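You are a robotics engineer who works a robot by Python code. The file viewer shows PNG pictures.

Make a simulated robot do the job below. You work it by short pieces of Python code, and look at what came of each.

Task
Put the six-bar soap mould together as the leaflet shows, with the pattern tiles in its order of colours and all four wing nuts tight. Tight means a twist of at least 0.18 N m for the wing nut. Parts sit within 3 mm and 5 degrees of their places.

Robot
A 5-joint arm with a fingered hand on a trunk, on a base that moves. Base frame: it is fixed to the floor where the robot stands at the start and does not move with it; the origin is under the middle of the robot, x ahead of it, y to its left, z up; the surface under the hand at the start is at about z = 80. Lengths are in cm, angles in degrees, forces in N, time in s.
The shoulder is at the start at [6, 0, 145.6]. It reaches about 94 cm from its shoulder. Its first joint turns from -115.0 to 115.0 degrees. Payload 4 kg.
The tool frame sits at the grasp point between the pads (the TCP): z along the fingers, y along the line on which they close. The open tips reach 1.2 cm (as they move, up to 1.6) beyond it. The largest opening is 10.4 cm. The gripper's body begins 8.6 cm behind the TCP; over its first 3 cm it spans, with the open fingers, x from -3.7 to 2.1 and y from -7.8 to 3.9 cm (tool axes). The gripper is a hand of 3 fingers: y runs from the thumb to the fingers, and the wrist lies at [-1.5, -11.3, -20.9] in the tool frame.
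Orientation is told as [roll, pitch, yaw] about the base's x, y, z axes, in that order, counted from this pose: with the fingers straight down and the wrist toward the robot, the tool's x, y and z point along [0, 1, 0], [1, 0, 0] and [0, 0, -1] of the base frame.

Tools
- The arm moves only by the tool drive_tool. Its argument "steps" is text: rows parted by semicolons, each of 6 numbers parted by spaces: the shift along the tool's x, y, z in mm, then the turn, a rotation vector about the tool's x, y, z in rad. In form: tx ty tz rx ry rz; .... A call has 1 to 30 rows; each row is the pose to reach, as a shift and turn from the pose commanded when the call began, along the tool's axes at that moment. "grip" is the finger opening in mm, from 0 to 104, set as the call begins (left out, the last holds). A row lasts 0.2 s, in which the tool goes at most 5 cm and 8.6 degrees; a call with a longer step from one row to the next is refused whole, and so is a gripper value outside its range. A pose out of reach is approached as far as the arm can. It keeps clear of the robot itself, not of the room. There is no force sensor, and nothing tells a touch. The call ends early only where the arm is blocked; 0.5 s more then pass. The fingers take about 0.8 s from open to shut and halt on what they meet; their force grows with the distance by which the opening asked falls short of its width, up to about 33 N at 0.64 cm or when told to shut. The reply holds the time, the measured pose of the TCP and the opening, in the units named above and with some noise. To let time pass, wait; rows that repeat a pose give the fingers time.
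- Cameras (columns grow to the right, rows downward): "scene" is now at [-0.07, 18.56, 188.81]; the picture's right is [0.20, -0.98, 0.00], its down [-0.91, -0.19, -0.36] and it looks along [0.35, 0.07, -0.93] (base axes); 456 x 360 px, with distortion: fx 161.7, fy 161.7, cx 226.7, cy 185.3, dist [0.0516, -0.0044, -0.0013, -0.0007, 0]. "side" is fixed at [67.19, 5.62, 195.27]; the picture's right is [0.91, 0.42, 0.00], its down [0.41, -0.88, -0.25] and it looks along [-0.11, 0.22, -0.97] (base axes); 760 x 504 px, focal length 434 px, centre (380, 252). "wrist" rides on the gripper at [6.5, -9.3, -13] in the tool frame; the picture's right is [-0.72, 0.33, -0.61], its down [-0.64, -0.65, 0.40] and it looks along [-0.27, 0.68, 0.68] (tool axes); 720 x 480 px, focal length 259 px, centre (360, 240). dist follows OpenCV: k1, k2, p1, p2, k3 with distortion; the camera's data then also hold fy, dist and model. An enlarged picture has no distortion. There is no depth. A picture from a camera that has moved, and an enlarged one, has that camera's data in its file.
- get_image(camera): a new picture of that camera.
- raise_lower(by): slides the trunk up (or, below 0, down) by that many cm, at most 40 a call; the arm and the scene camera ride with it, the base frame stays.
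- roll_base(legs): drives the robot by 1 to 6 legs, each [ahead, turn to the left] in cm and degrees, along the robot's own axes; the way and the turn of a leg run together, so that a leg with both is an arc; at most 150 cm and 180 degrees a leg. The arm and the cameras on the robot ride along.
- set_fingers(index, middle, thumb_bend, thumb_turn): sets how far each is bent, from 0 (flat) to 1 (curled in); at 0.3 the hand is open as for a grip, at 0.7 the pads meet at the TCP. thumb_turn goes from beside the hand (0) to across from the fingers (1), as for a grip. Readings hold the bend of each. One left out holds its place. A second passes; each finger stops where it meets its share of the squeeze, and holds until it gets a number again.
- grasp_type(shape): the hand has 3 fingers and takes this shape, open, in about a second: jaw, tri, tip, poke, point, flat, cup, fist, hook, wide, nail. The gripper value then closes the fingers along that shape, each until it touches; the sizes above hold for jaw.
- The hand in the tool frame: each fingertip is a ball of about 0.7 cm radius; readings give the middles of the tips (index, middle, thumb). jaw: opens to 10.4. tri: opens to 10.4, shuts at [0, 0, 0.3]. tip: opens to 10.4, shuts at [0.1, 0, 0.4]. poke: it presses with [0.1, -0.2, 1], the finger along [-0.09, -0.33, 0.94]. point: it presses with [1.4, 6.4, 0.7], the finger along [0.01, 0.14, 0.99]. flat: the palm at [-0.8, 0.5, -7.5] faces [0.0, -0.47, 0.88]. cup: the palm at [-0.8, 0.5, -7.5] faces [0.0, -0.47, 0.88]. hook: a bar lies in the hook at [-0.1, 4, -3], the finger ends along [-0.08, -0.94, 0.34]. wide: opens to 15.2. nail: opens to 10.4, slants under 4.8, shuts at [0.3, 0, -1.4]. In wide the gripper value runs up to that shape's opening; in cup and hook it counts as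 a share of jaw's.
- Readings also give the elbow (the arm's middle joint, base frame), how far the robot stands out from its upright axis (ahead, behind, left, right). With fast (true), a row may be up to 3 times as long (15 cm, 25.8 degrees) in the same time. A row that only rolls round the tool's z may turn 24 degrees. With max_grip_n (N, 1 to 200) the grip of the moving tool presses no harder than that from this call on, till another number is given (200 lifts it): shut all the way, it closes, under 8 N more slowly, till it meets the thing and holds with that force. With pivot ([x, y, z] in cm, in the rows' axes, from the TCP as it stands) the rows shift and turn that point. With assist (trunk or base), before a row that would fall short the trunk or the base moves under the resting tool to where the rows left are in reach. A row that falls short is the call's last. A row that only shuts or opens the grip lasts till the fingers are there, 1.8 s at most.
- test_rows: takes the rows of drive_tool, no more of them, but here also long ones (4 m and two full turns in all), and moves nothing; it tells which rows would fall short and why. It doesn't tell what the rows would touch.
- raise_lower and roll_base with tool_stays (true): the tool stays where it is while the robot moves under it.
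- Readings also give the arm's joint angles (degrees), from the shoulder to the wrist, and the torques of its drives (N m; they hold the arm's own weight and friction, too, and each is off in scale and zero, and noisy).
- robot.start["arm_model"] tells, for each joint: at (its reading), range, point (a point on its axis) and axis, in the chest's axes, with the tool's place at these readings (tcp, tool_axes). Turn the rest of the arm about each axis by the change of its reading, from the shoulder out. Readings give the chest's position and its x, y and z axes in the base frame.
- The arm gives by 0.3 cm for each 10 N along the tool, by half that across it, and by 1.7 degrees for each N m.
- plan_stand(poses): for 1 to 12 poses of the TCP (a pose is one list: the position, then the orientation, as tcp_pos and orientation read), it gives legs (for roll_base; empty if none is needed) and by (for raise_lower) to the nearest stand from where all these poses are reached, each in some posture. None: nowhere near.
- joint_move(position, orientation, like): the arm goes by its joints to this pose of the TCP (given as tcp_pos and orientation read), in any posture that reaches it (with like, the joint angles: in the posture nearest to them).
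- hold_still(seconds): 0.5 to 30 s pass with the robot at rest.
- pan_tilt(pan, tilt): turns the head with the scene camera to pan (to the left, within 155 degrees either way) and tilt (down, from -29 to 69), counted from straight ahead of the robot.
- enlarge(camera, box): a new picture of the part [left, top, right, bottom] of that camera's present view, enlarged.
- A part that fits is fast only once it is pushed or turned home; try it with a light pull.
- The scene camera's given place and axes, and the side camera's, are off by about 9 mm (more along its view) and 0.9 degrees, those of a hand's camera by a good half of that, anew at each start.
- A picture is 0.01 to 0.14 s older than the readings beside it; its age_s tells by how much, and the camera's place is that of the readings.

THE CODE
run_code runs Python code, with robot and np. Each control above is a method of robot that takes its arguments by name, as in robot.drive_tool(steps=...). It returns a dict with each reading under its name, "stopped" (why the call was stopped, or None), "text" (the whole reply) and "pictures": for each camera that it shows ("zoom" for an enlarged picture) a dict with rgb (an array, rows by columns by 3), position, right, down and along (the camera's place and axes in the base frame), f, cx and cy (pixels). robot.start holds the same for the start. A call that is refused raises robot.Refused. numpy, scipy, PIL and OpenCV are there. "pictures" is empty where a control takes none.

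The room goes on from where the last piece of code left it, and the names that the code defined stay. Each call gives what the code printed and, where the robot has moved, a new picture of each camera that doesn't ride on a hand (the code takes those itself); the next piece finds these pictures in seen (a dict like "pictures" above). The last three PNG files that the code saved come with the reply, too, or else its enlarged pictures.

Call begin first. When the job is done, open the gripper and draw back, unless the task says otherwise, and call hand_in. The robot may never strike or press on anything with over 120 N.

Request:
begin()

```text
The code runs in /workdir/runs/start0.
time_s: 0.0
tcp_pos: [27.61, 17.03, 101.95]
orientation: [0.4, 0.0, 34.6]
finger_gap: 10.37
shape: jaw
bend: [0.3, 0.3, 0.3, 0.97]
fingertips: [[0.68, 5.77, 0.28], [-1.03, 5.86, 0.4], [0.01, -5.88, 0.18]]
joint angles: [-35.1, 69.2, 0.0, 145.2, 0.0, -71.4, 0.6]
joint torques: [-1.75, -10.44, 0.79, 1.18, 0.17, -0.45, 0.12]
elbow: [33.04, 19.05, 154.37]
trunk travel left (down, up): [-96.9, 2.1]
robot x, y, heading: [0.12, 0.01, 0.0]
stands out: [41.4, 28.6, 32.6, 32.6]
chest position: [-0.03, -0.0, 145.59]
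chest axes: [[1.0, 0.0, 0.0], [0.0, 1.0, -0.0002], [0.0, 0.0002, 1.0]]
head pan, tilt: [11.8, 68.8]
at 0 s; pictures: scene, side
```

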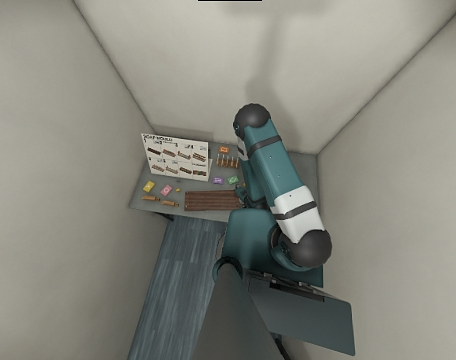

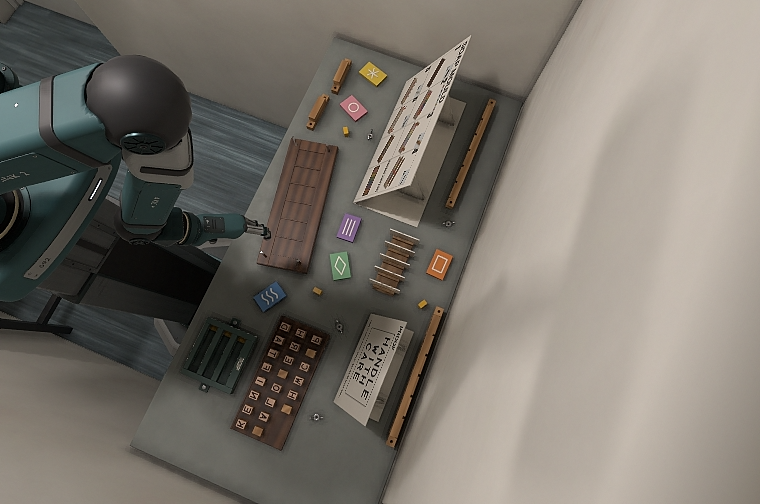

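```python
print(robot.start.keys())
print(robot.start['arm_model'])
r=robot.enlarge(camera='scene', box=[135,125,215,190])
from PIL import Image
def save(p,name):
    Image.fromarray(np.asarray(p['rgb']).astype(np.uint8)).save(name)
save(r['pictures']['zoom'],'a.png')
print({k:v for k,v in r['pictures']['zoom'].items() if k!='rgb'}, r['pictures']['zoom']['rgb'].shape)
r=robot.enlarge(camera='side', box=[340,30,490,230])
save(r['pictures']['zoom'],'b.png')
r=robot.get_image(camera='wrist')
save(r['pictures']['wrist'],'c.png')
print({k:v for k,v in r['pictures']['wrist'].items() if k!='rgb'})
```

```text
dict_keys(['stopped', 'text', 'time_s', 'tcp_pos', 'orientation', 'finger_gap', 'shape', 'bend', 'fingertips', 'joint angles', 'joint torques', 'elbow', 'trunk travel left (down, up)', 'robot x, y, heading', 'stands out', 'chest position', 'chest axes', 'head pan, tilt', 'pictures', 'arm_model'])
{'at': [-35.07, 69.15, 0.0, 145.23, -0.01, -71.38, 0.57], 'range': [[-112.0, 112.0], [-18.0, 155.0], [0.0, 0.0], [2.0, 147.0], [0.0, 0.0], [-115.0, 115.0], [-172.0, 172.0]], 'point': [[6.0, -0.02, -9.99], [6.0, -0.02, 0.01], [13.78, 5.44, 3.63], [33.04, 18.96, 8.6], [30.32, 17.05, -2.88], [19.17, 9.23, -22.78], [22.62, 11.65, -28.37]], 'axis': [[0.0, 0.0002, -1.0], [-0.5745, 0.8185, 0.0001], [0.0, 0.0, 0.0], [-0.5745, 0.8185, 0.0001], [0.0, 0.0, 0.0], [-0.5745, 0.8185, 0.0001], [0.4925, 0.3458, -0.7986]], 'slides': [False, False, False, False, False, False, False], 'tcp': [27.58, 17.02, -43.7], 'tool_axes': [[-0.568, 0.823, 0.0061], [0.823, 0.568, 0.0], [-0.0035, 0.005, -1.0]]}
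{'position': array([-7.0000e-02,  1.8560e+01,  1.8881e+02]), 'right': array([ 2.042e-01, -9.789e-01,  2.000e-04]), 'down': array([-0.9124, -0.1904, -0.3623]), 'along': array([ 0.3547,  0.0738, -0.9321]), 'f': 902.0, 'cx': 511.8, 'cy': 333.5, 'age_s': 0.017} (360, 456, 3)
{'position': array([ 16.18,  17.18, 114.96]), 'right': array([ 0.6786, -0.4105,  0.6091]), 'down': array([-0.1739, -0.8955, -0.4097]), 'along': array([ 0.7136,  0.1721, -0.6791]), 'f': 259.3, 'cx': 360.0, 'cy': 240.0, 'age_s': 0.043}
at 0 s; pictures: a.png, b.png, c.png
```

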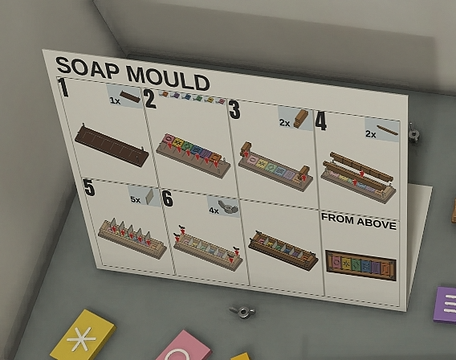

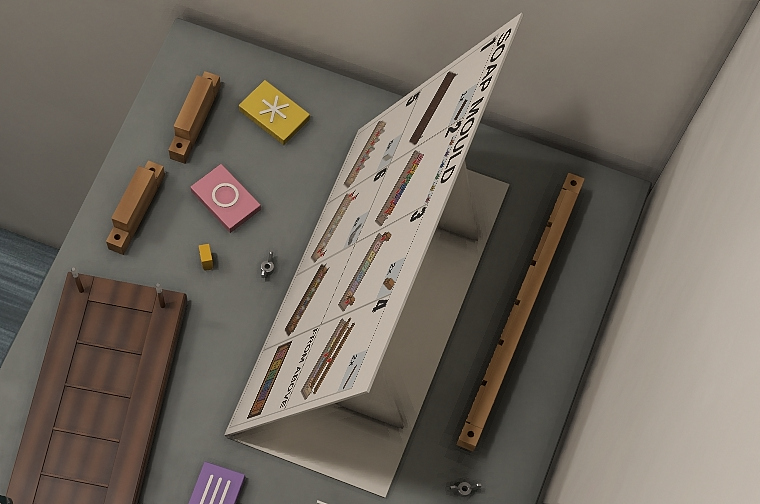

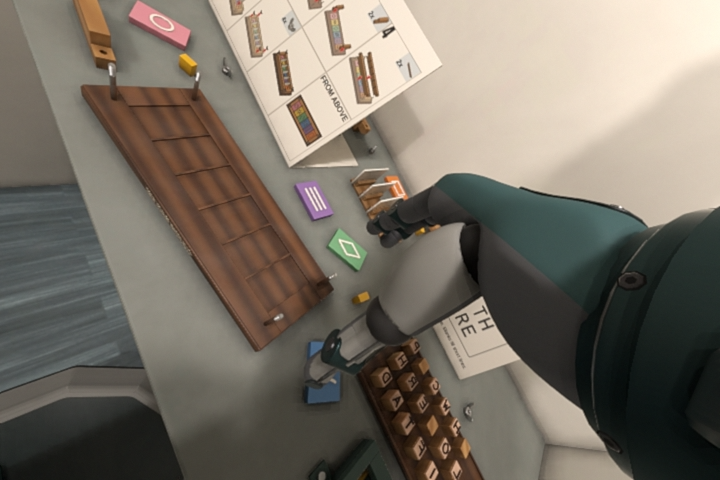

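```python
def zoom(cam,box,name,scale=1):
    r=robot.enlarge(camera=cam, box=box)
    p=r['pictures']['zoom']
    im=Image.fromarray(np.asarray(p['rgb']).astype(np.uint8))
    if scale!=1: im=im.resize((int(im.width*scale),int(im.height*scale)),Image.LANCZOS)
    im.save(name)
    return p
zoom('scene',[155,138,183,160],'a.png',2)
zoom('scene',[180,140,210,164],'b.png',2)
zoom('scene',[180,160,210,184],'c.png',2)
```

```text
at 0 s; pictures: a.png, b.png, c.png
```

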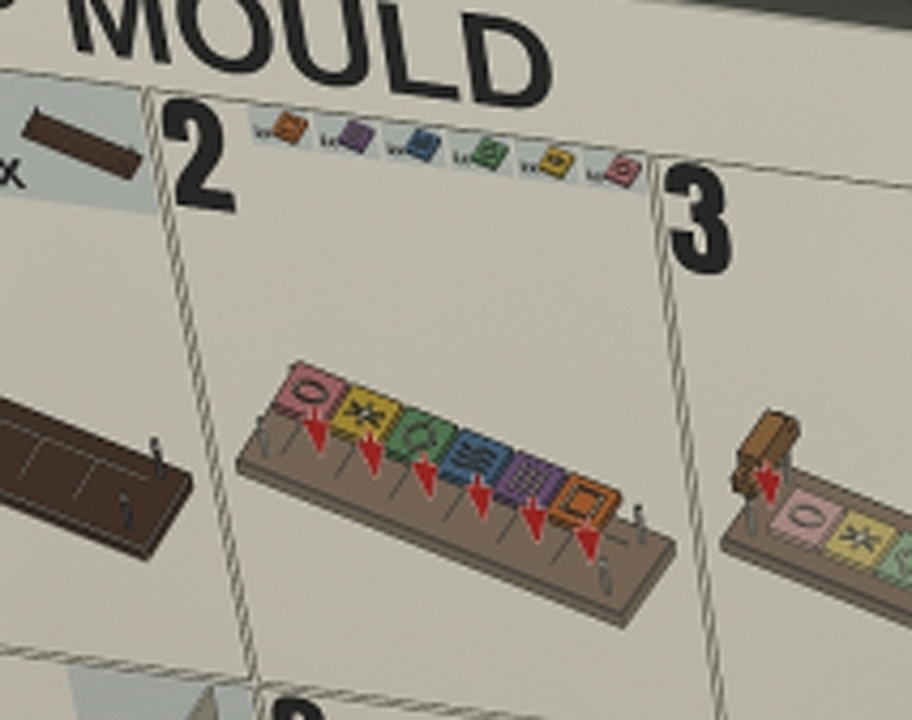

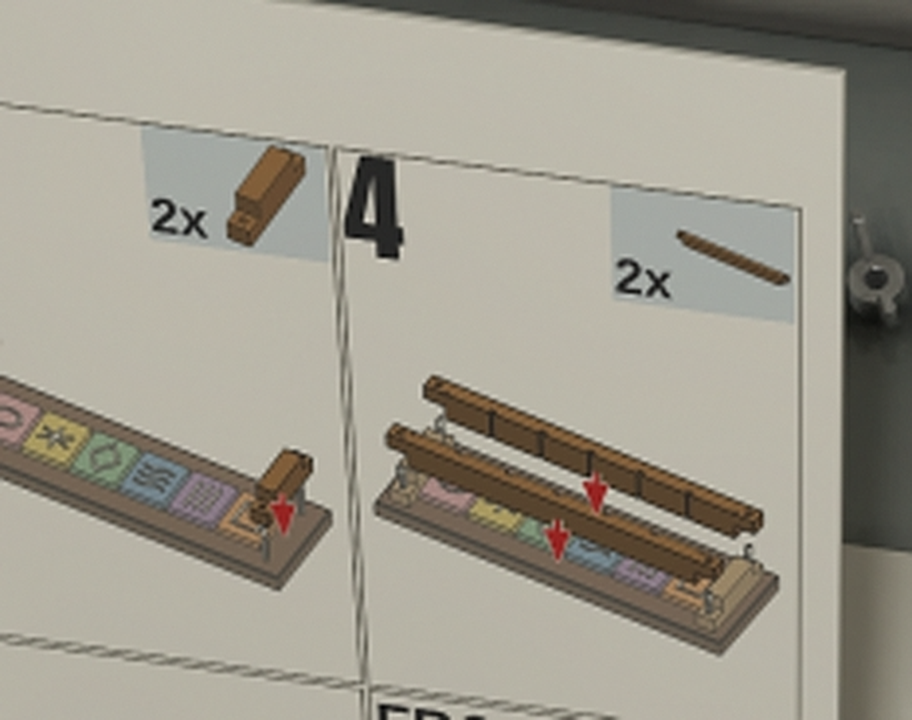

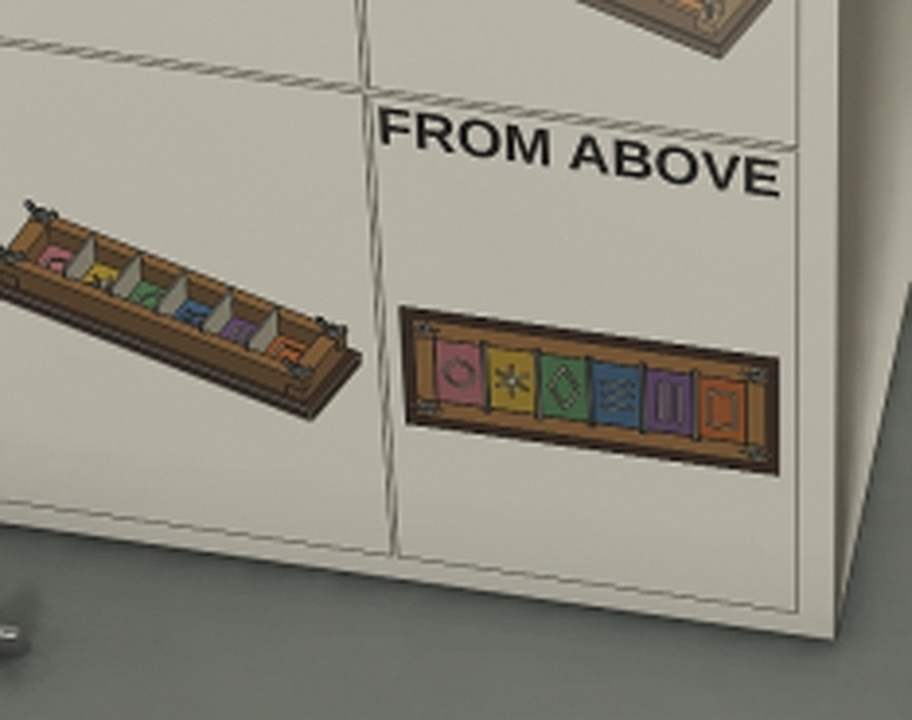

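```python
zoom('scene',[148,156,178,180],'a.png',2)
zoom('side',[240,125,360,285],'b.png',1.5)
zoom('side',[310,195,470,330],'c.png',1.5)
```

```text
at 0 s; pictures: a.png, b.png, c.png
```

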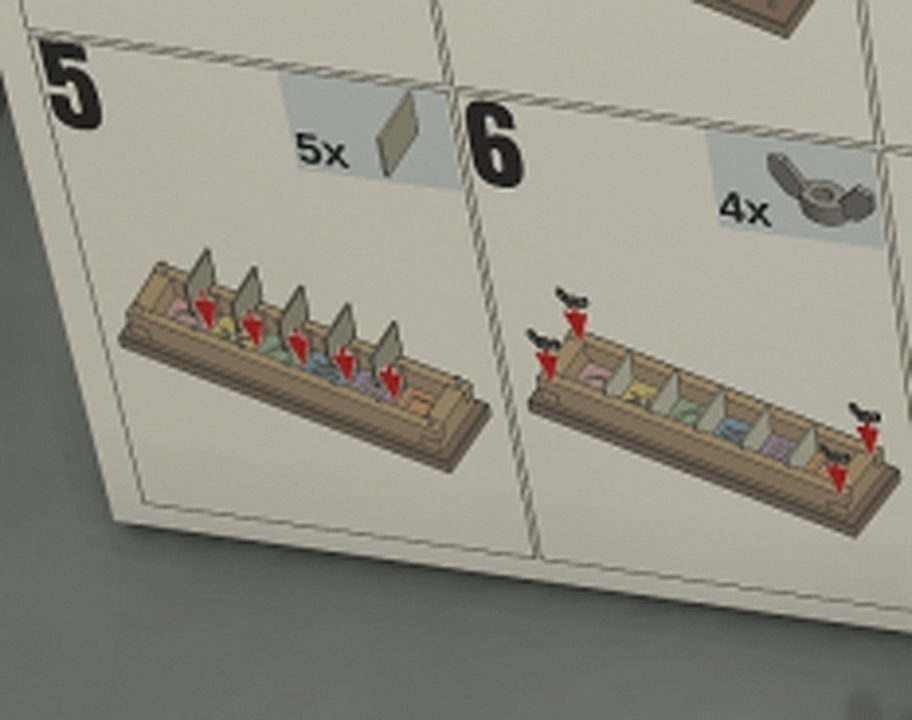

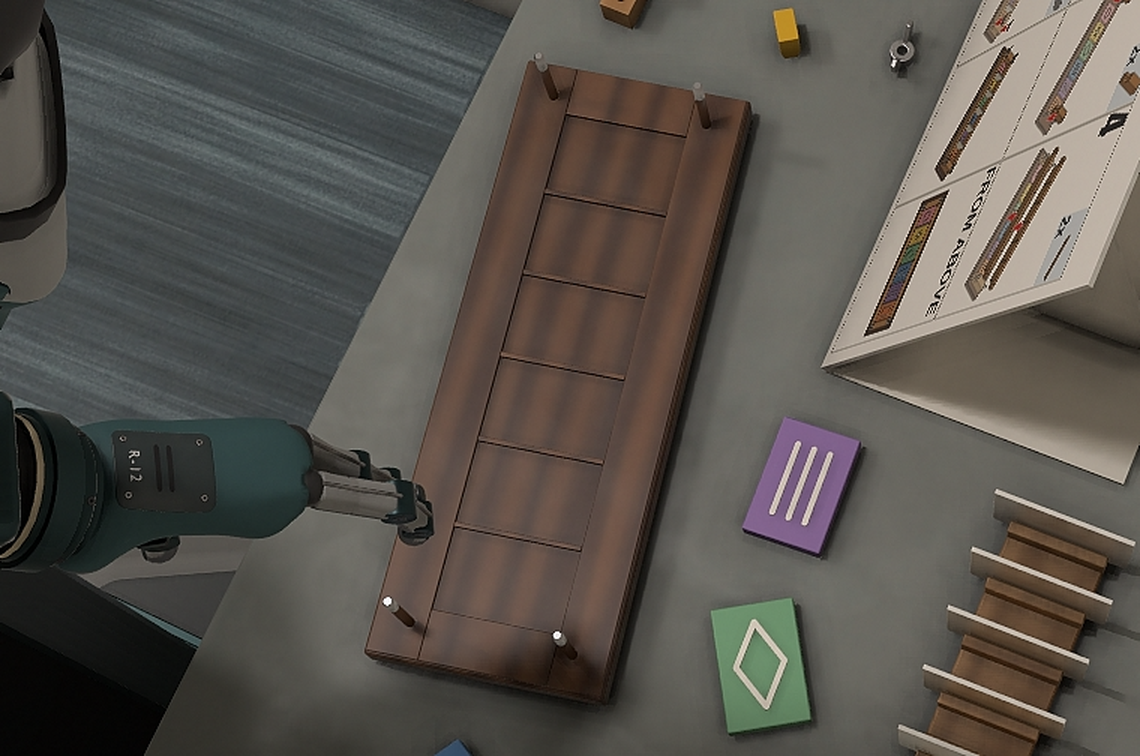

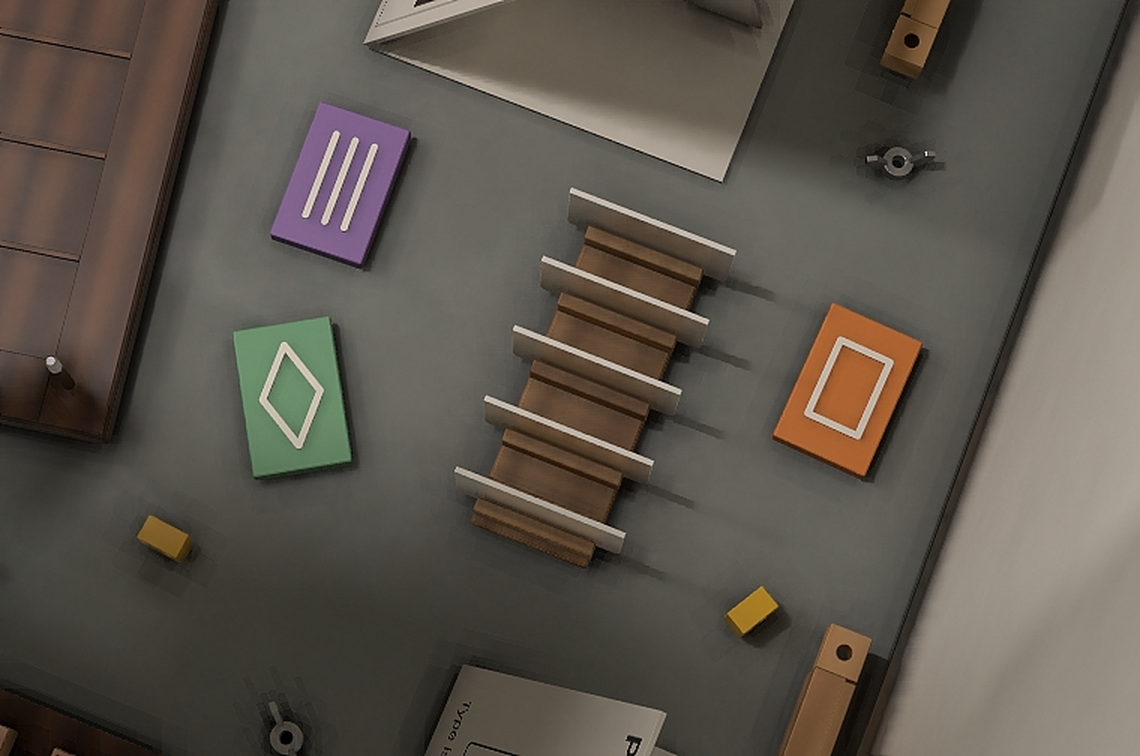

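```python
zoom('side',[290,290,470,460],'a.png',1.5)
zoom('side',[170,270,350,460],'b.png',1.5)
zoom('side',[295,45,415,150],'c.png',1.5)
import time
```

```text
at 0 s; pictures: a.png, b.png, c.png
```

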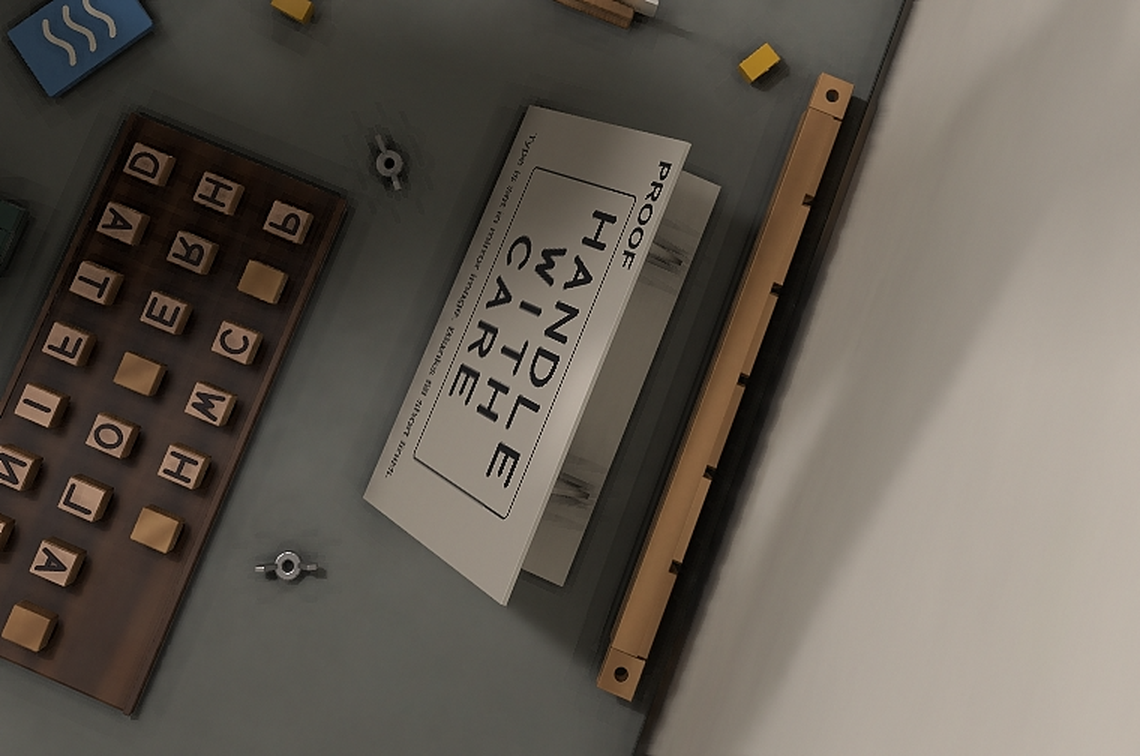

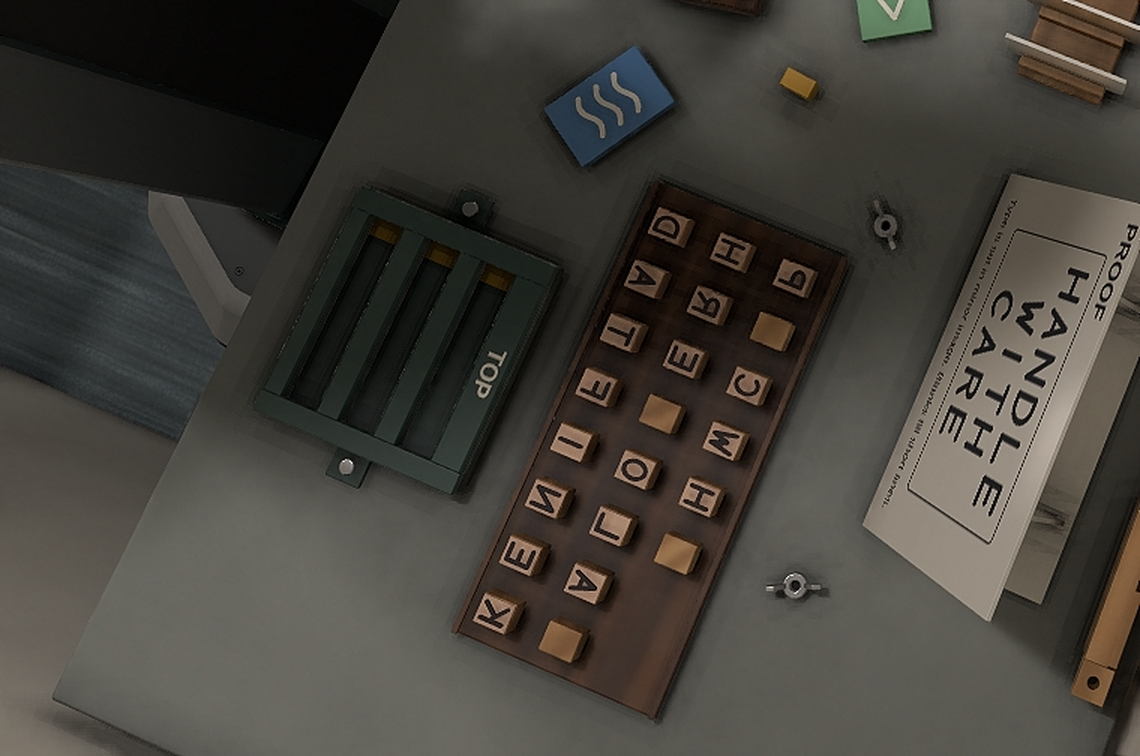

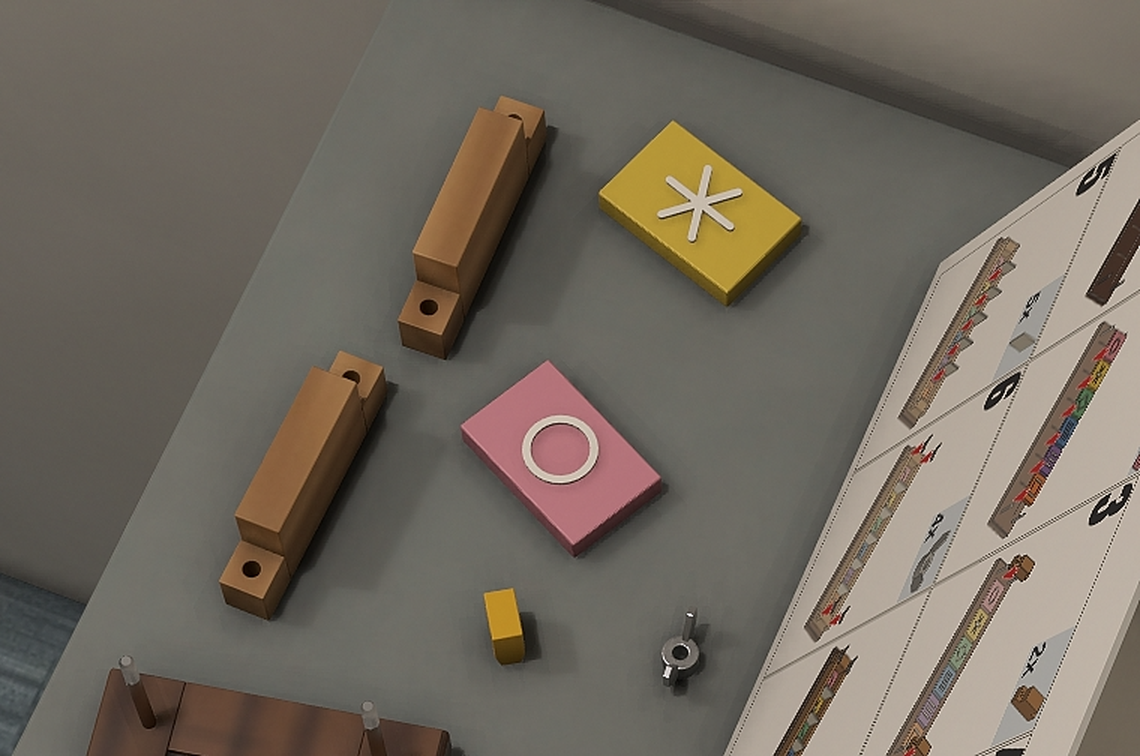

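```python
import cv2, json
from scipy.spatial.transform import Rotation as Rot
np.set_printoptions(precision=2,suppress=True,linewidth=160)
S0=robot.start['pictures']['side']
def ray(p,u,v):
    d=np.array(p['along'])+np.array(p['right'])*(u-p['cx'])/p['f']+np.array(p['down'])*(v-p['cy'])/p['f']
    return np.array(p['position'],float),d/np.linalg.norm(d)
def onz(p,u,v,z):
    o,d=ray(p,u,v); return o+d*(z-o[2])/d[2]
def proj(p,X):
    X=np.asarray(X,float)-np.array(p['position'])
    zz=X@np.array(p['along'])
    return np.stack([p['cx']+p['f']*(X@np.array(p['right']))/zz, p['cy']+p['f']*(X@np.array(p['down']))/zz],-1)
pts={'table FL':(336,36,80),'table BL':(525,99,80),'table FR':(130,447,80),'table Bk':(383,500,80),
'stud NL':(296,141,82),'stud FL':(327,149,82),'stud NR':(264,254,82),'stud FR':(300,262,82),
'yellow':(373,73,81),'pink':(353,107,81),'purple':(349,227,81),'green':(341,265,81),'orange':(439,264,81),'blue':(269,296,81),
'endA':(341,73,83),'endB':(317,109,83),'nut1':(370,135,81),'nut2':(449,223,81),'nut3':(339,326,81),'nut4':(316,417,81),
'longL a':(492,103,83),'longL b':(450,203,83),'longR a':(440,311,83),'longR b':(392,441,83),'rack a':(405,235,85),'rack b':(386,285,85),
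'leaf fr':(354,202,80),'leaf br':(417,226,80),'leaf bl':(465,102,80),'proof fl':(371,314,80),'proof fr':(333,401,80)}
for k,(u,v,z) in pts.items(): print(k,onz(S0,u,v,z))
r=robot.hold_still(seconds=0.5); print(r['text'])
```

```text
table FL [12.35 89.97 80.  ]
table BL [74.01 94.06 80.  ]
table FR [ 20.01 -38.57  80.  ]
table Bk [ 81.31 -22.78  80.  ]
stud NL [18.89 51.54 82.  ]
stud FL [28.13 53.08 82.  ]
stud NR [26.83 18.14 82.  ]
stud FR [36.63 20.3  82.  ]
yellow [28.97 82.11 81.  ]
pink [28.58 69.03 81.  ]
purple [43.99 34.95 81.  ]
green [46.77 24.39 81.  ]
orange [70.6  35.88 81.  ]
blue [33.24  8.74 81.  ]
endA [20.98 76.71 83.  ]
endB [20.03 62.87 83.  ]
nut1 [37.13 62.84 81.  ]
nut2 [68.52 47.74 81.  ]
nut3 [53.54  9.58 81.  ]
nut4 [ 58.32 -12.81  81.  ]
longL a [65.54 86.41 83.  ]
longL b [66.5  52.45 83.  ]
longR a [75.68 24.02 83.  ]
longR b [77.5  -9.55 83.  ]
rack a [59.22 38.24 85.  ]
rack b [60.31 23.93 85.  ]
leaf fr [41.8  42.46 80.  ]
leaf br [60.8  43.52 80.  ]
leaf bl [58.02 85.43 80.  ]
proof fl [59.68 16.03 80.  ]
proof fr [60.39 -7.77 80.  ]
time_s: 0.5
tcp_pos: [27.61, 17.03, 101.96]
orientation: [0.4, 0.0, 34.6]
finger_gap: 10.37
shape: jaw
bend: [0.3, 0.3, 0.3, 0.97]
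fingertips: [[0.68, 5.77, 0.28], [-1.03, 5.86, 0.4], [0.01, -5.88, 0.18]]
joint angles: [-35.1, 69.1, 0.0, 145.2, 0.0, -71.4, 0.6]
joint torques: [-1.35, -10.02, 1.0, 1.7, 0.17, -0.45, 0.06]
elbow: [33.04, 19.05, 154.37]
trunk travel left (down, up): [-96.9, 2.1]
robot x, y, heading: [0.12, 0.01, 0.0]
stands out: [41.4, 28.6, 32.6, 32.6]
chest position: [-0.03, -0.0, 145.59]
chest axes: [[1.0, 0.0, 0.0], [0.0, 1.0, -0.0002], [0.0, 0.0002, 1.0]]
head pan, tilt: [11.8, 68.8]
at 1 s; pictures: scene, side
```

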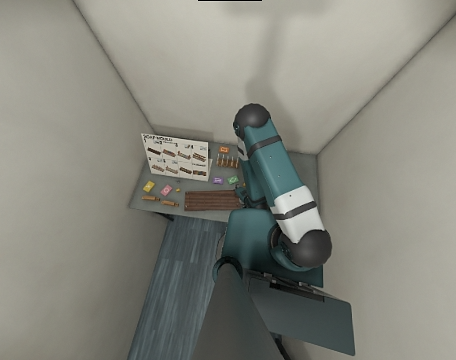

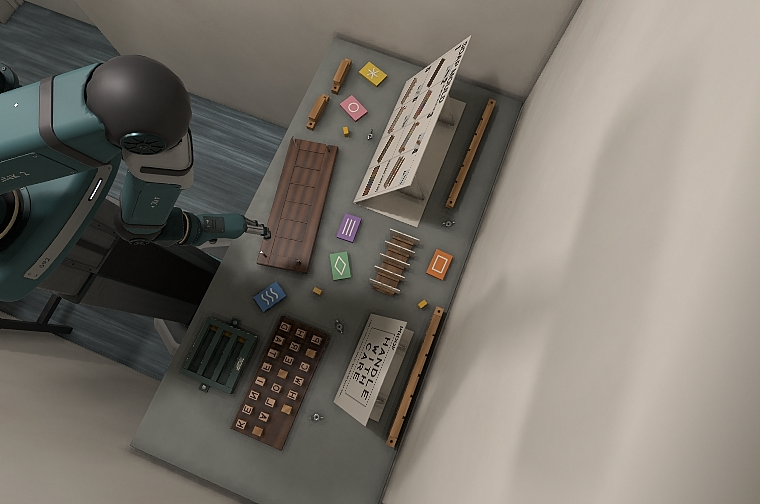

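```python
ims=[]
views={}
for pan,tilt in [(90,60),(150,50),(-90,60),(-150,50)]:
    r=robot.pan_tilt(pan=pan,tilt=tilt)
    p=r['pictures'].get('scene') or robot.get_image(camera='scene')['pictures']['scene']
    views[(pan,tilt)]=p
    ims.append(np.asarray(p['rgb']))
    print({k:v for k,v in p.items() if k!='rgb'})
im=np.vstack([np.hstack(ims[:2]),np.hstack(ims[2:])])
Image.fromarray(im.astype(np.uint8)).resize((1368,1080),Image.LANCZOS).save('a.png')
zoom('side',[0,150,260,400],'b.png',1.5)
```

```text
{'position': array([ -6.  ,  24.61, 189.82]), 'right': array([1., 0., 0.]), 'down': array([ 0.  , -0.87, -0.5 ]), 'along': array([-0.  ,  0.5 , -0.87]), 'f': 161.7, 'cx': 226.7, 'cy': 185.3, 'fy': 161.7, 'dist': array([ 0.05, -0.  , -0.  , -0.  ,  0.  ]), 'model': 'radial', 'age_s': 0.013}
{'position': array([-13.37,  21.57, 191.21]), 'right': array([ 0.5 ,  0.87, -0.  ]), 'down': array([ 0.66, -0.38, -0.64]), 'along': array([-0.56,  0.32, -0.77]), 'f': 161.7, 'cx': 226.7, 'cy': 185.3, 'fy': 161.7, 'dist': array([ 0.05, -0.  , -0.  , -0.  ,  0.  ]), 'model': 'radial', 'age_s': 0.019}
{'position': array([ -5.99,  10.  , 189.85]), 'right': array([-1., -0.,  0.]), 'down': array([-0.  ,  0.87, -0.5 ]), 'along': array([ 0.  , -0.5 , -0.87]), 'f': 161.7, 'cx': 226.7, 'cy': 185.3, 'fy': 161.7, 'dist': array([ 0.05, -0.  , -0.  , -0.  ,  0.  ]), 'model': 'radial', 'age_s': 0.024}
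{'position': array([-13.38,  13.04, 191.23]), 'right': array([-0.5 ,  0.87, -0.  ]), 'down': array([ 0.66,  0.38, -0.64]), 'along': array([-0.56, -0.32, -0.77]), 'f': 161.7, 'cx': 226.7, 'cy': 185.3, 'fy': 161.7, 'dist': array([ 0.05, -0.  , -0.  , -0.  ,  0.  ]), 'model': 'radial', 'age_s': 0.031}
at 10 s; pictures: scene, side, a.png, b.png
```

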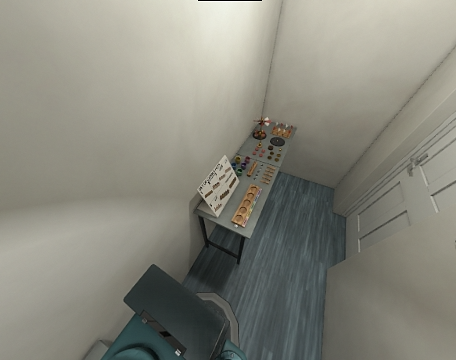

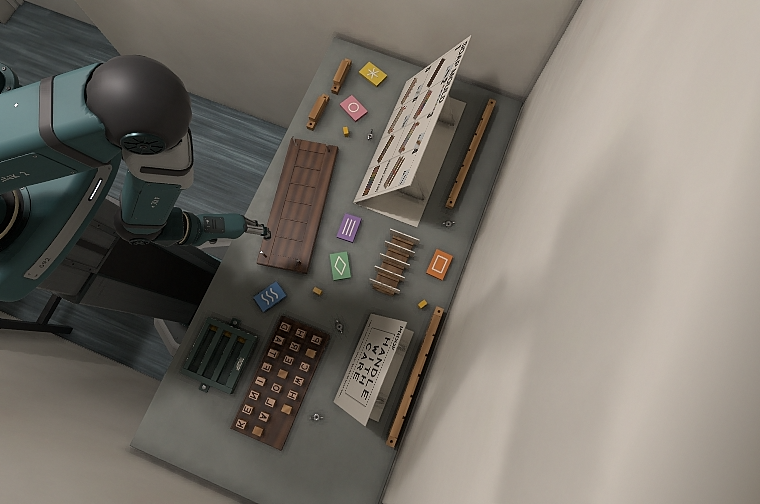

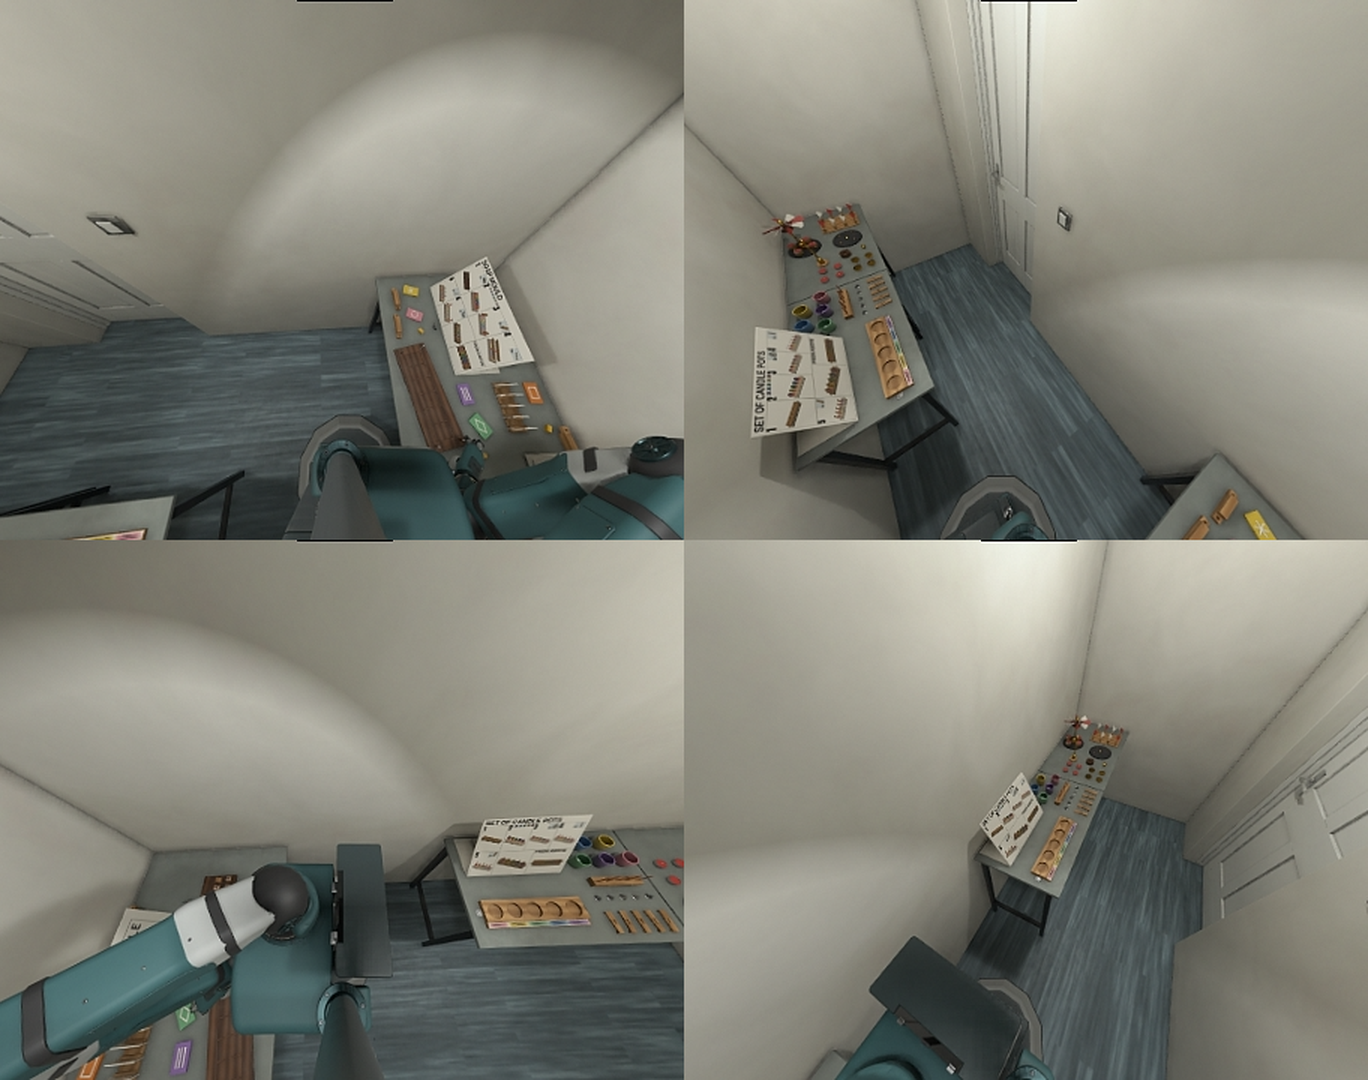

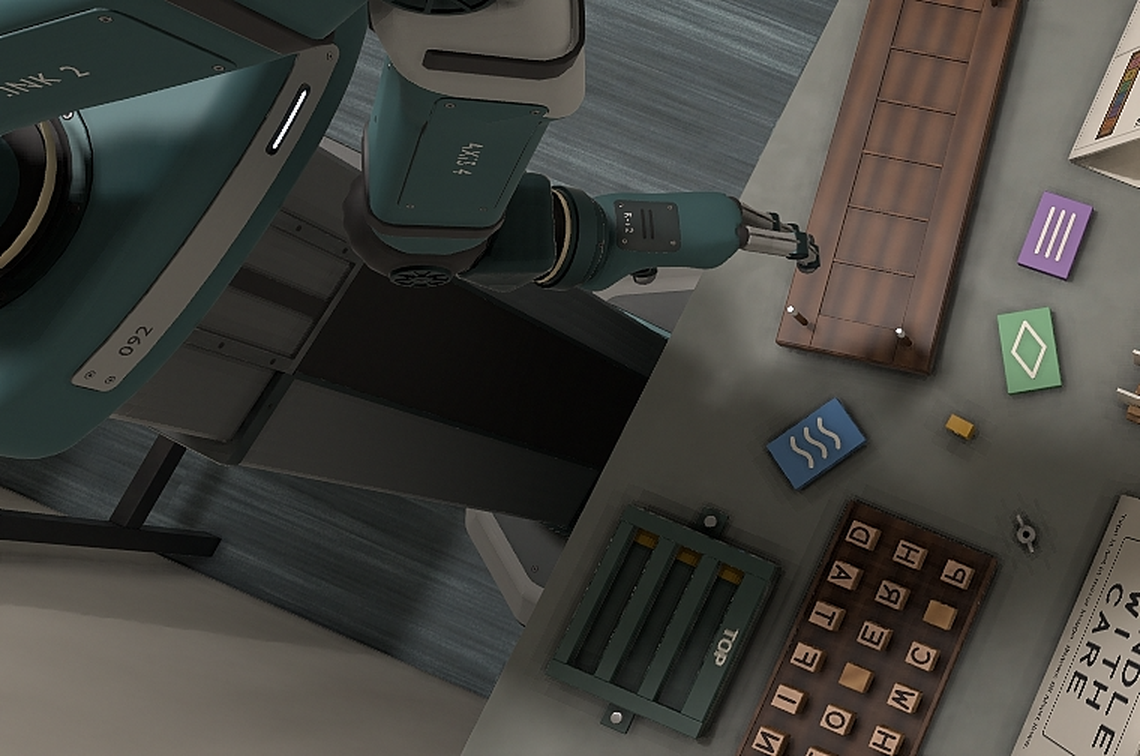

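```python
def undist(p,u,v):
    if 'dist' not in p: return u,v
    K=np.array([[p['f'],0,p['cx']],[0,p['fy'],p['cy']],[0,0,1.]])
    q=cv2.undistortPoints(np.array([[[u,v]]],float),K,np.array(p['dist'],float),P=K)[0,0]
    return q
def onzd(p,u,v,z):
    u,v=undist(p,u,v); return onz(p,u,v,z)
p=views[(-90,60)]
for k,(u,v,z) in {'t2 corner':(478,407,78),'t2 wallcorner':(447,297,78),'t2 far':(683,403,78),'wall floor':(400,343,0),'t2 leg':(425,403,0),'t1 FR':(287,308,80),'t1 BR':(153,312,80)}.items():
    print(k,onzd(p,u/1.5,v/1.5,z))
p=views[(90,60)]
for k,(u,v,z) in {'wallL a':(210,333,0),'wallL b':(370,329,0),'t1 FL':(376,277,80),'base':(345,416,30),'t2c':(173,497,78)}.items():
    print(k,onzd(p,u/1.5,v/1.5,z))
print(views[(90,60)]['right'],views[(90,60)]['down'])
r=robot.pan_tilt(pan=20,tilt=68)
import inspect
print([m for m in dir(robot) if not m.startswith('_')])
```

```text
t2 corner [-61.1    4.72  78.  ]
t2 wallcorner [-59.99 -43.75  78.  ]
t2 far [-138.48    1.06   78.  ]
wall floor [-52.66 -41.51   0.  ]
t2 leg [-64.42  -0.69   0.  ]
t1 FR [ 19.89 -36.74  80.  ]
t1 BR [ 82.16 -34.94  80.  ]
wallL a [-108.32   83.57    0.  ]
wallL b [18.02 86.4   0.  ]
t1 FL [12.75 88.31 80.  ]
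base [-3.17 26.21 30.  ]
t2c [-62.39   3.26  78.  ]
[1. 0. 0.] [ 0.   -0.87 -0.5 ]
['Refused', 'start']
at 13 s; pictures: scene, side
```

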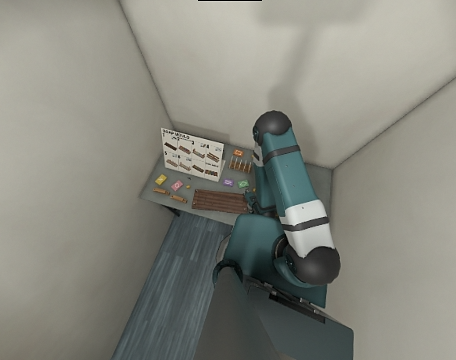

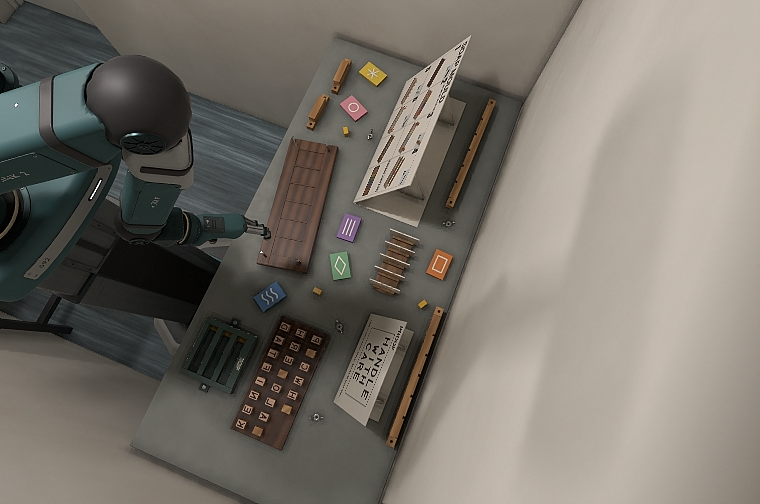

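```python
tipsdata=[]
for b in [0.0,0.1,0.2,0.3,0.4,0.5,0.6,0.7,0.8,0.9,1.0]:
    r=robot.set_fingers(index=b,middle=b,thumb_bend=0.2,thumb_turn=0.97)
    print('F',b,r['bend'],r['fingertips'],r['finger_gap']); tipsdata.append((r['bend'],r['fingertips']))
r=robot.set_fingers(index=0.2,middle=0.2)
for b in [0.0,0.1,0.2,0.3,0.4,0.5,0.6,0.7,0.8,0.9,1.0]:
    r=robot.set_fingers(thumb_bend=b)
    print('T',b,r['bend'],r['fingertips'][2]); tipsdata.append((r['bend'],r['fingertips']))
for tb in [0.3,0.7]:
  for t in [1.0,0.8,0.6,0.4,0.2,0.0]:
    r=robot.set_fingers(thumb_bend=tb,thumb_turn=t)
    print('TT',t,r['bend'],r['fingertips'][2]); tipsdata.append((r['bend'],r['fingertips']))
r=robot.grasp_type(shape='jaw'); print(r['text'])
```

```text
F 0.0 [0.07, 0.02, 0.25, 0.95] [[1.15, 8.83, -1.6], [-1.06, 10.45, -1.78], [0.46, -6.85, -0.18]] 14.24
F 0.1 [0.1, 0.05, 0.28, 0.95] [[1.05, 8.51, -1.29], [-1.11, 9.94, -1.22], [0.44, -6.78, -0.16]] 13.9
F 0.2 [0.19, 0.2, 0.22, 0.94] [[0.71, 7.38, -0.43], [-1.07, 7.64, 0.04], [0.5, -6.9, -0.22]] 12.67
F 0.3 [0.3, 0.3, 0.2, 0.96] [[0.59, 5.9, 0.34], [-1.07, 5.94, 0.35], [0.51, -6.8, -0.2]] 11.15
F 0.4 [0.4, 0.4, 0.17, 0.99] [[0.55, 4.54, 0.43], [-1.12, 4.67, 0.37], [0.51, -6.8, -0.2]] 9.94
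F 0.5 [0.5, 0.5, 0.25, 0.94] [[0.56, 3.3, 0.34], [-1.17, 3.34, 0.4], [0.51, -6.8, -0.2]] 8.72
F 0.6 [0.6, 0.6, 0.24, 0.94] [[0.59, 2.03, 0.39], [-1.14, 2.07, 0.33], [0.5, -6.98, -0.18]] 7.43
F 0.7 [0.69, 0.69, 0.23, 0.94] [[0.6, 0.84, 0.41], [-1.08, 0.69, 0.5], [0.5, -6.98, -0.18]] 6.13
F 0.8 [0.79, 0.8, 0.24, 0.95] [[0.48, -0.98, -1.1], [-0.98, -0.89, -1.64], [0.53, -6.79, -0.17]] 4.36
F 0.9 [0.89, 0.9, 0.27, 0.96] [[0.34, -1.56, -3.73], [-0.97, -1.39, -3.87], [0.53, -6.79, -0.17]] 4.79
F 1.0 [0.99, 1.0, 0.27, 0.96] [[0.49, -0.65, -5.7], [-1.05, -0.71, -5.67], [0.53, -6.79, -0.17]] 6.79
T 0.0 [0.47, 0.28, 0.03, 0.91] [0.72, -7.86, -0.67]
T 0.1 [0.26, 0.2, 0.15, 0.92] [0.73, -7.39, -0.39]
T 0.2 [0.21, 0.2, 0.17, 0.96] [0.5, -6.77, -0.25]
T 0.3 [0.21, 0.2, 0.34, 0.95] [0.47, -6.1, 0.22]
T 0.4 [0.21, 0.2, 0.33, 0.97] [0.45, -4.96, 0.32]
T 0.5 [0.21, 0.2, 0.38, 0.97] [0.38, -3.5, 0.37]
T 0.6 [0.21, 0.2, 0.62, 0.98] [0.38, -2.09, 0.4]
T 0.7 [0.21, 0.2, 0.72, 0.99] [0.29, -0.92, 0.41]
T 0.8 [0.21, 0.2, 0.93, 0.79] [0.96, 0.86, -0.42]
T 0.9 [0.21, 0.2, 1.0, 0.64] [2.1, 1.54, -0.98]
T 1.0 [0.21, 0.2, 1.0, 0.27] [2.73, 3.6, -3.62]
TT 1.0 [0.21, 0.2, 0.33, 0.52] [6.66, -5.65, -1.67]
TT 0.8 [0.21, 0.2, 0.33, 0.78] [3.04, -6.14, -0.27]
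TT 0.6 [0.21, 0.2, 0.33, 0.59] [5.79, -5.88, -1.29]
TT 0.4 [0.21, 0.2, 0.26, 0.4] [8.23, -5.22, -3.02]
TT 0.2 [0.21, 0.2, 0.29, 0.2] [9.97, -4.13, -5.32]
TT 0.0 [0.21, 0.2, 0.29, 0.01] [10.79, -2.93, -7.95]
TT 1.0 [0.21, 0.2, 0.77, 0.31] [6.97, -0.45, -2.02]
TT 0.8 [0.21, 0.2, 0.79, 0.25] [6.87, -0.56, -1.97]
TT 0.6 [0.21, 0.2, 0.79, 0.24] [6.87, -0.56, -1.97]
TT 0.4 [0.21, 0.2, 0.79, 0.24] [6.87, -0.56, -1.97]
TT 0.2 [0.21, 0.2, 0.74, 0.23] [8.42, 0.35, -3.82]
TT 0.0 [0.21, 0.2, 0.79, 0.21] [9.03, 1.08, -5.3]
time_s: 51.2
tcp_pos: [27.6, 17.03, 101.95]
orientation: [0.4, 0.0, 34.6]
finger_gap: 10.29
shape: jaw
bend: [0.3, 0.3, 0.31, 0.95]
fingertips: [[0.56, 5.9, 0.33], [-1.13, 5.89, 0.38], [0.27, -5.9, 0.17]]
joint angles: [-35.1, 69.2, 0.0, 145.2, 0.0, -71.4, 0.6]
joint torques: [-1.54, -10.39, 1.05, 1.22, 0.15, -0.35, 0.12]
elbow: [33.04, 19.05, 154.37]
trunk travel left (down, up): [-96.9, 2.1]
robot x, y, heading: [0.12, 0.01, 0.0]
stands out: [41.4, 28.6, 32.6, 32.6]
chest position: [-0.03, -0.0, 145.59]
chest axes: [[1.0, 0.0, 0.0], [0.0, 1.0, -0.0002], [0.0, 0.0002, 1.0]]
head pan, tilt: [19.9, 67.9]
at 51 s; pictures: scene, side
```

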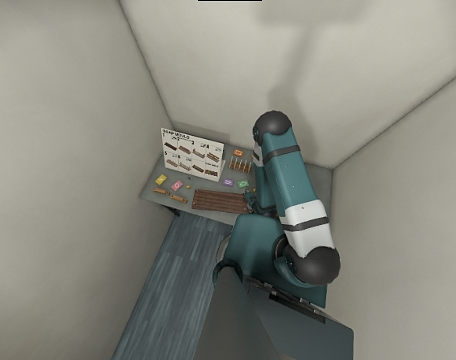

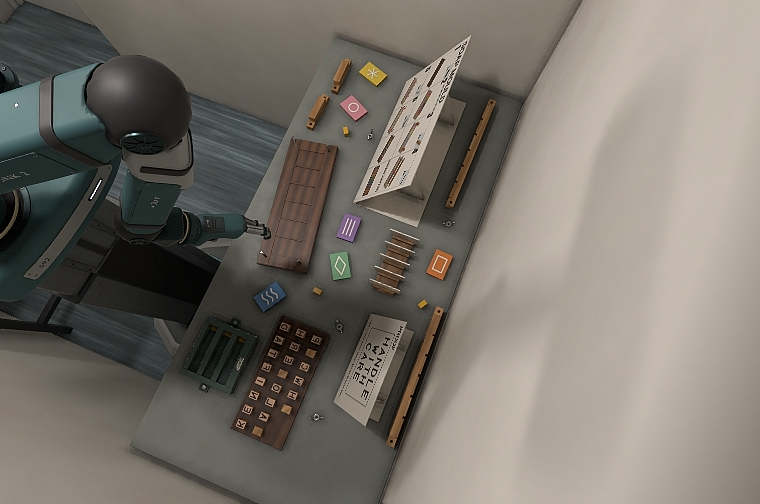

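```python
lib = r'''
import numpy as np, cv2, time, json, pickle
from PIL import Image, ImageDraw
from scipy.spatial.transform import Rotation as Rot
from scipy.optimize import least_squares, brentq
R0=np.array([[0,1,0],[1,0,0],[0,0,-1.]]).T
def rz(a): return Rot.from_euler('z',a,degrees=True).as_matrix()
def ry(a): return Rot.from_euler('y',a,degrees=True).as_matrix()
def rx(a): return Rot.from_euler('x',a,degrees=True).as_matrix()
def ori2R(o): return Rot.from_euler('xyz',o,degrees=True).as_matrix()@R0
def R2ori(R): return Rot.from_matrix(R@R0.T).as_euler('xyz',degrees=True)
def mkT(R,p):
    T=np.eye(4); T[:3,:3]=R; T[:3,3]=p; return T
def inv(T): return mkT(T[:3,:3].T,-T[:3,:3].T@T[:3,3])
def app(T,X): return np.asarray(X,float)@T[:3,:3].T+T[:3,3]
def rT(r): return mkT(ori2R(r['orientation']),r['tcp_pos'])
def chestT(r):
    R=Rot.from_matrix(np.array(r['chest axes']).T).as_matrix()
    return mkT(R,r['chest position'])
AM=robot.start['arm_model']
JI=[0,1,3,5,6]
Q0=np.array(AM['at'])[JI]; PT=np.array(AM['point'])[JI]; AX=np.array(AM['axis'])[JI]; AX/=np.linalg.norm(AX,axis=1)[:,None]
QR=np.array(AM['range'])[JI]
T0=mkT(Rot.from_matrix(np.array(AM['tool_axes']).T).as_matrix(),AM['tcp'])
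def fk(q,all=False):
    T=np.eye(4); P=[]
    for i in range(5):
        P.append(app(T,PT[i]))
        R=Rot.from_rotvec(AX[i]*np.radians(q[i]-Q0[i])).as_matrix()
        T=T@mkT(R,PT[i]-R@PT[i])
    return (T@T0,np.array(P)) if all else T@T0
A_T=T0[:3,:3].T@AX[4]
W_T=app(inv(T0),PT[3])
def qof(r): return np.array(r['joint angles'])[JI]
def wrap(a): return (np.asarray(a)+180)%360-180
'''
exec(lib)
print(A_T,W_T, np.degrees(np.arccos(A_T[2])))
r=robot.hold_still(seconds=0.5)
print(chestT(r)@fk(qof(r)),rT(r))
for deg in [0.5,1,2,3,5,10]:
    t=robot.test_rows(steps='0 0 0 0 0 %f'%np.radians(deg))
    print(deg,t['text'])
print(t.keys())
```

```text
[-0.   0.6  0.8] [ -1.51 -11.35 -20.93] 36.99917716359474
[[ -0.57   0.82  -0.    27.6 ]
 [  0.82   0.57   0.01  17.07]
 [  0.01   0.    -1.   101.91]
 [  0.     0.     0.     1.  ]] [[ -0.57   0.82  -0.    27.61]
 [  0.82   0.57   0.01  17.03]
 [  0.01   0.    -1.   101.95]
 [  0.     0.     0.     1.  ]]
0.5 every row is in reach
fingertips at the last pose, as now bent (base frame): [[32.1, 20.8, 101.6], [33.1, 19.4, 101.5], [22.6, 13.7, 101.7]]
1 every row is in reach
fingertips at the last pose, as now bent (base frame): [[32.1, 20.8, 101.6], [33.1, 19.4, 101.5], [22.6, 13.7, 101.7]]
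2 every row is in reach
fingertips at the last pose, as now bent (base frame): [[32.1, 20.7, 101.6], [33.1, 19.3, 101.5], [22.5, 13.8, 101.7]]
3 every row is in reach
fingertips at the last pose, as now bent (base frame): [[32.2, 20.6, 101.6], [33.2, 19.2, 101.5], [22.5, 13.9, 101.7]]
5 would fall short: row 1 (row 1: joint 3 at its end (1 is at the shoulder); short by 0.1 cm and 4.0 degrees; no clear posture reaches the last pose from here; it does with the tool turned by [-15.0, 26.0, 0.0] degrees about the base axes; with assist the robot looks for a place from which the rows are in reach)
fingertips at the last pose, as now bent (base frame): [[32.3, 20.4, 101.6], [33.3, 19.0, 101.5], [22.4, 14.1, 101.7]]
10 would fall short: row 1 (row 1: joint 3 at its end (1 is at the shoulder); short by 0.1 cm and 9.0 degrees; no clear posture reaches the last pose from here; it does with the base -10.0 cm ahead and 0.0 to the left; with assist the robot looks for a place from which the rows are in reach)
fingertips at the last pose, as now bent (base frame): [[32.6, 20.0, 101.6], [33.4, 18.5, 101.5], [22.1, 14.5, 101.8]]
dict_keys(['stopped', 'text', 'would fall short', 'fingertips at the last pose, as now bent (base frame)', 'pictures'])
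at 52 s; pictures: scene, side
```

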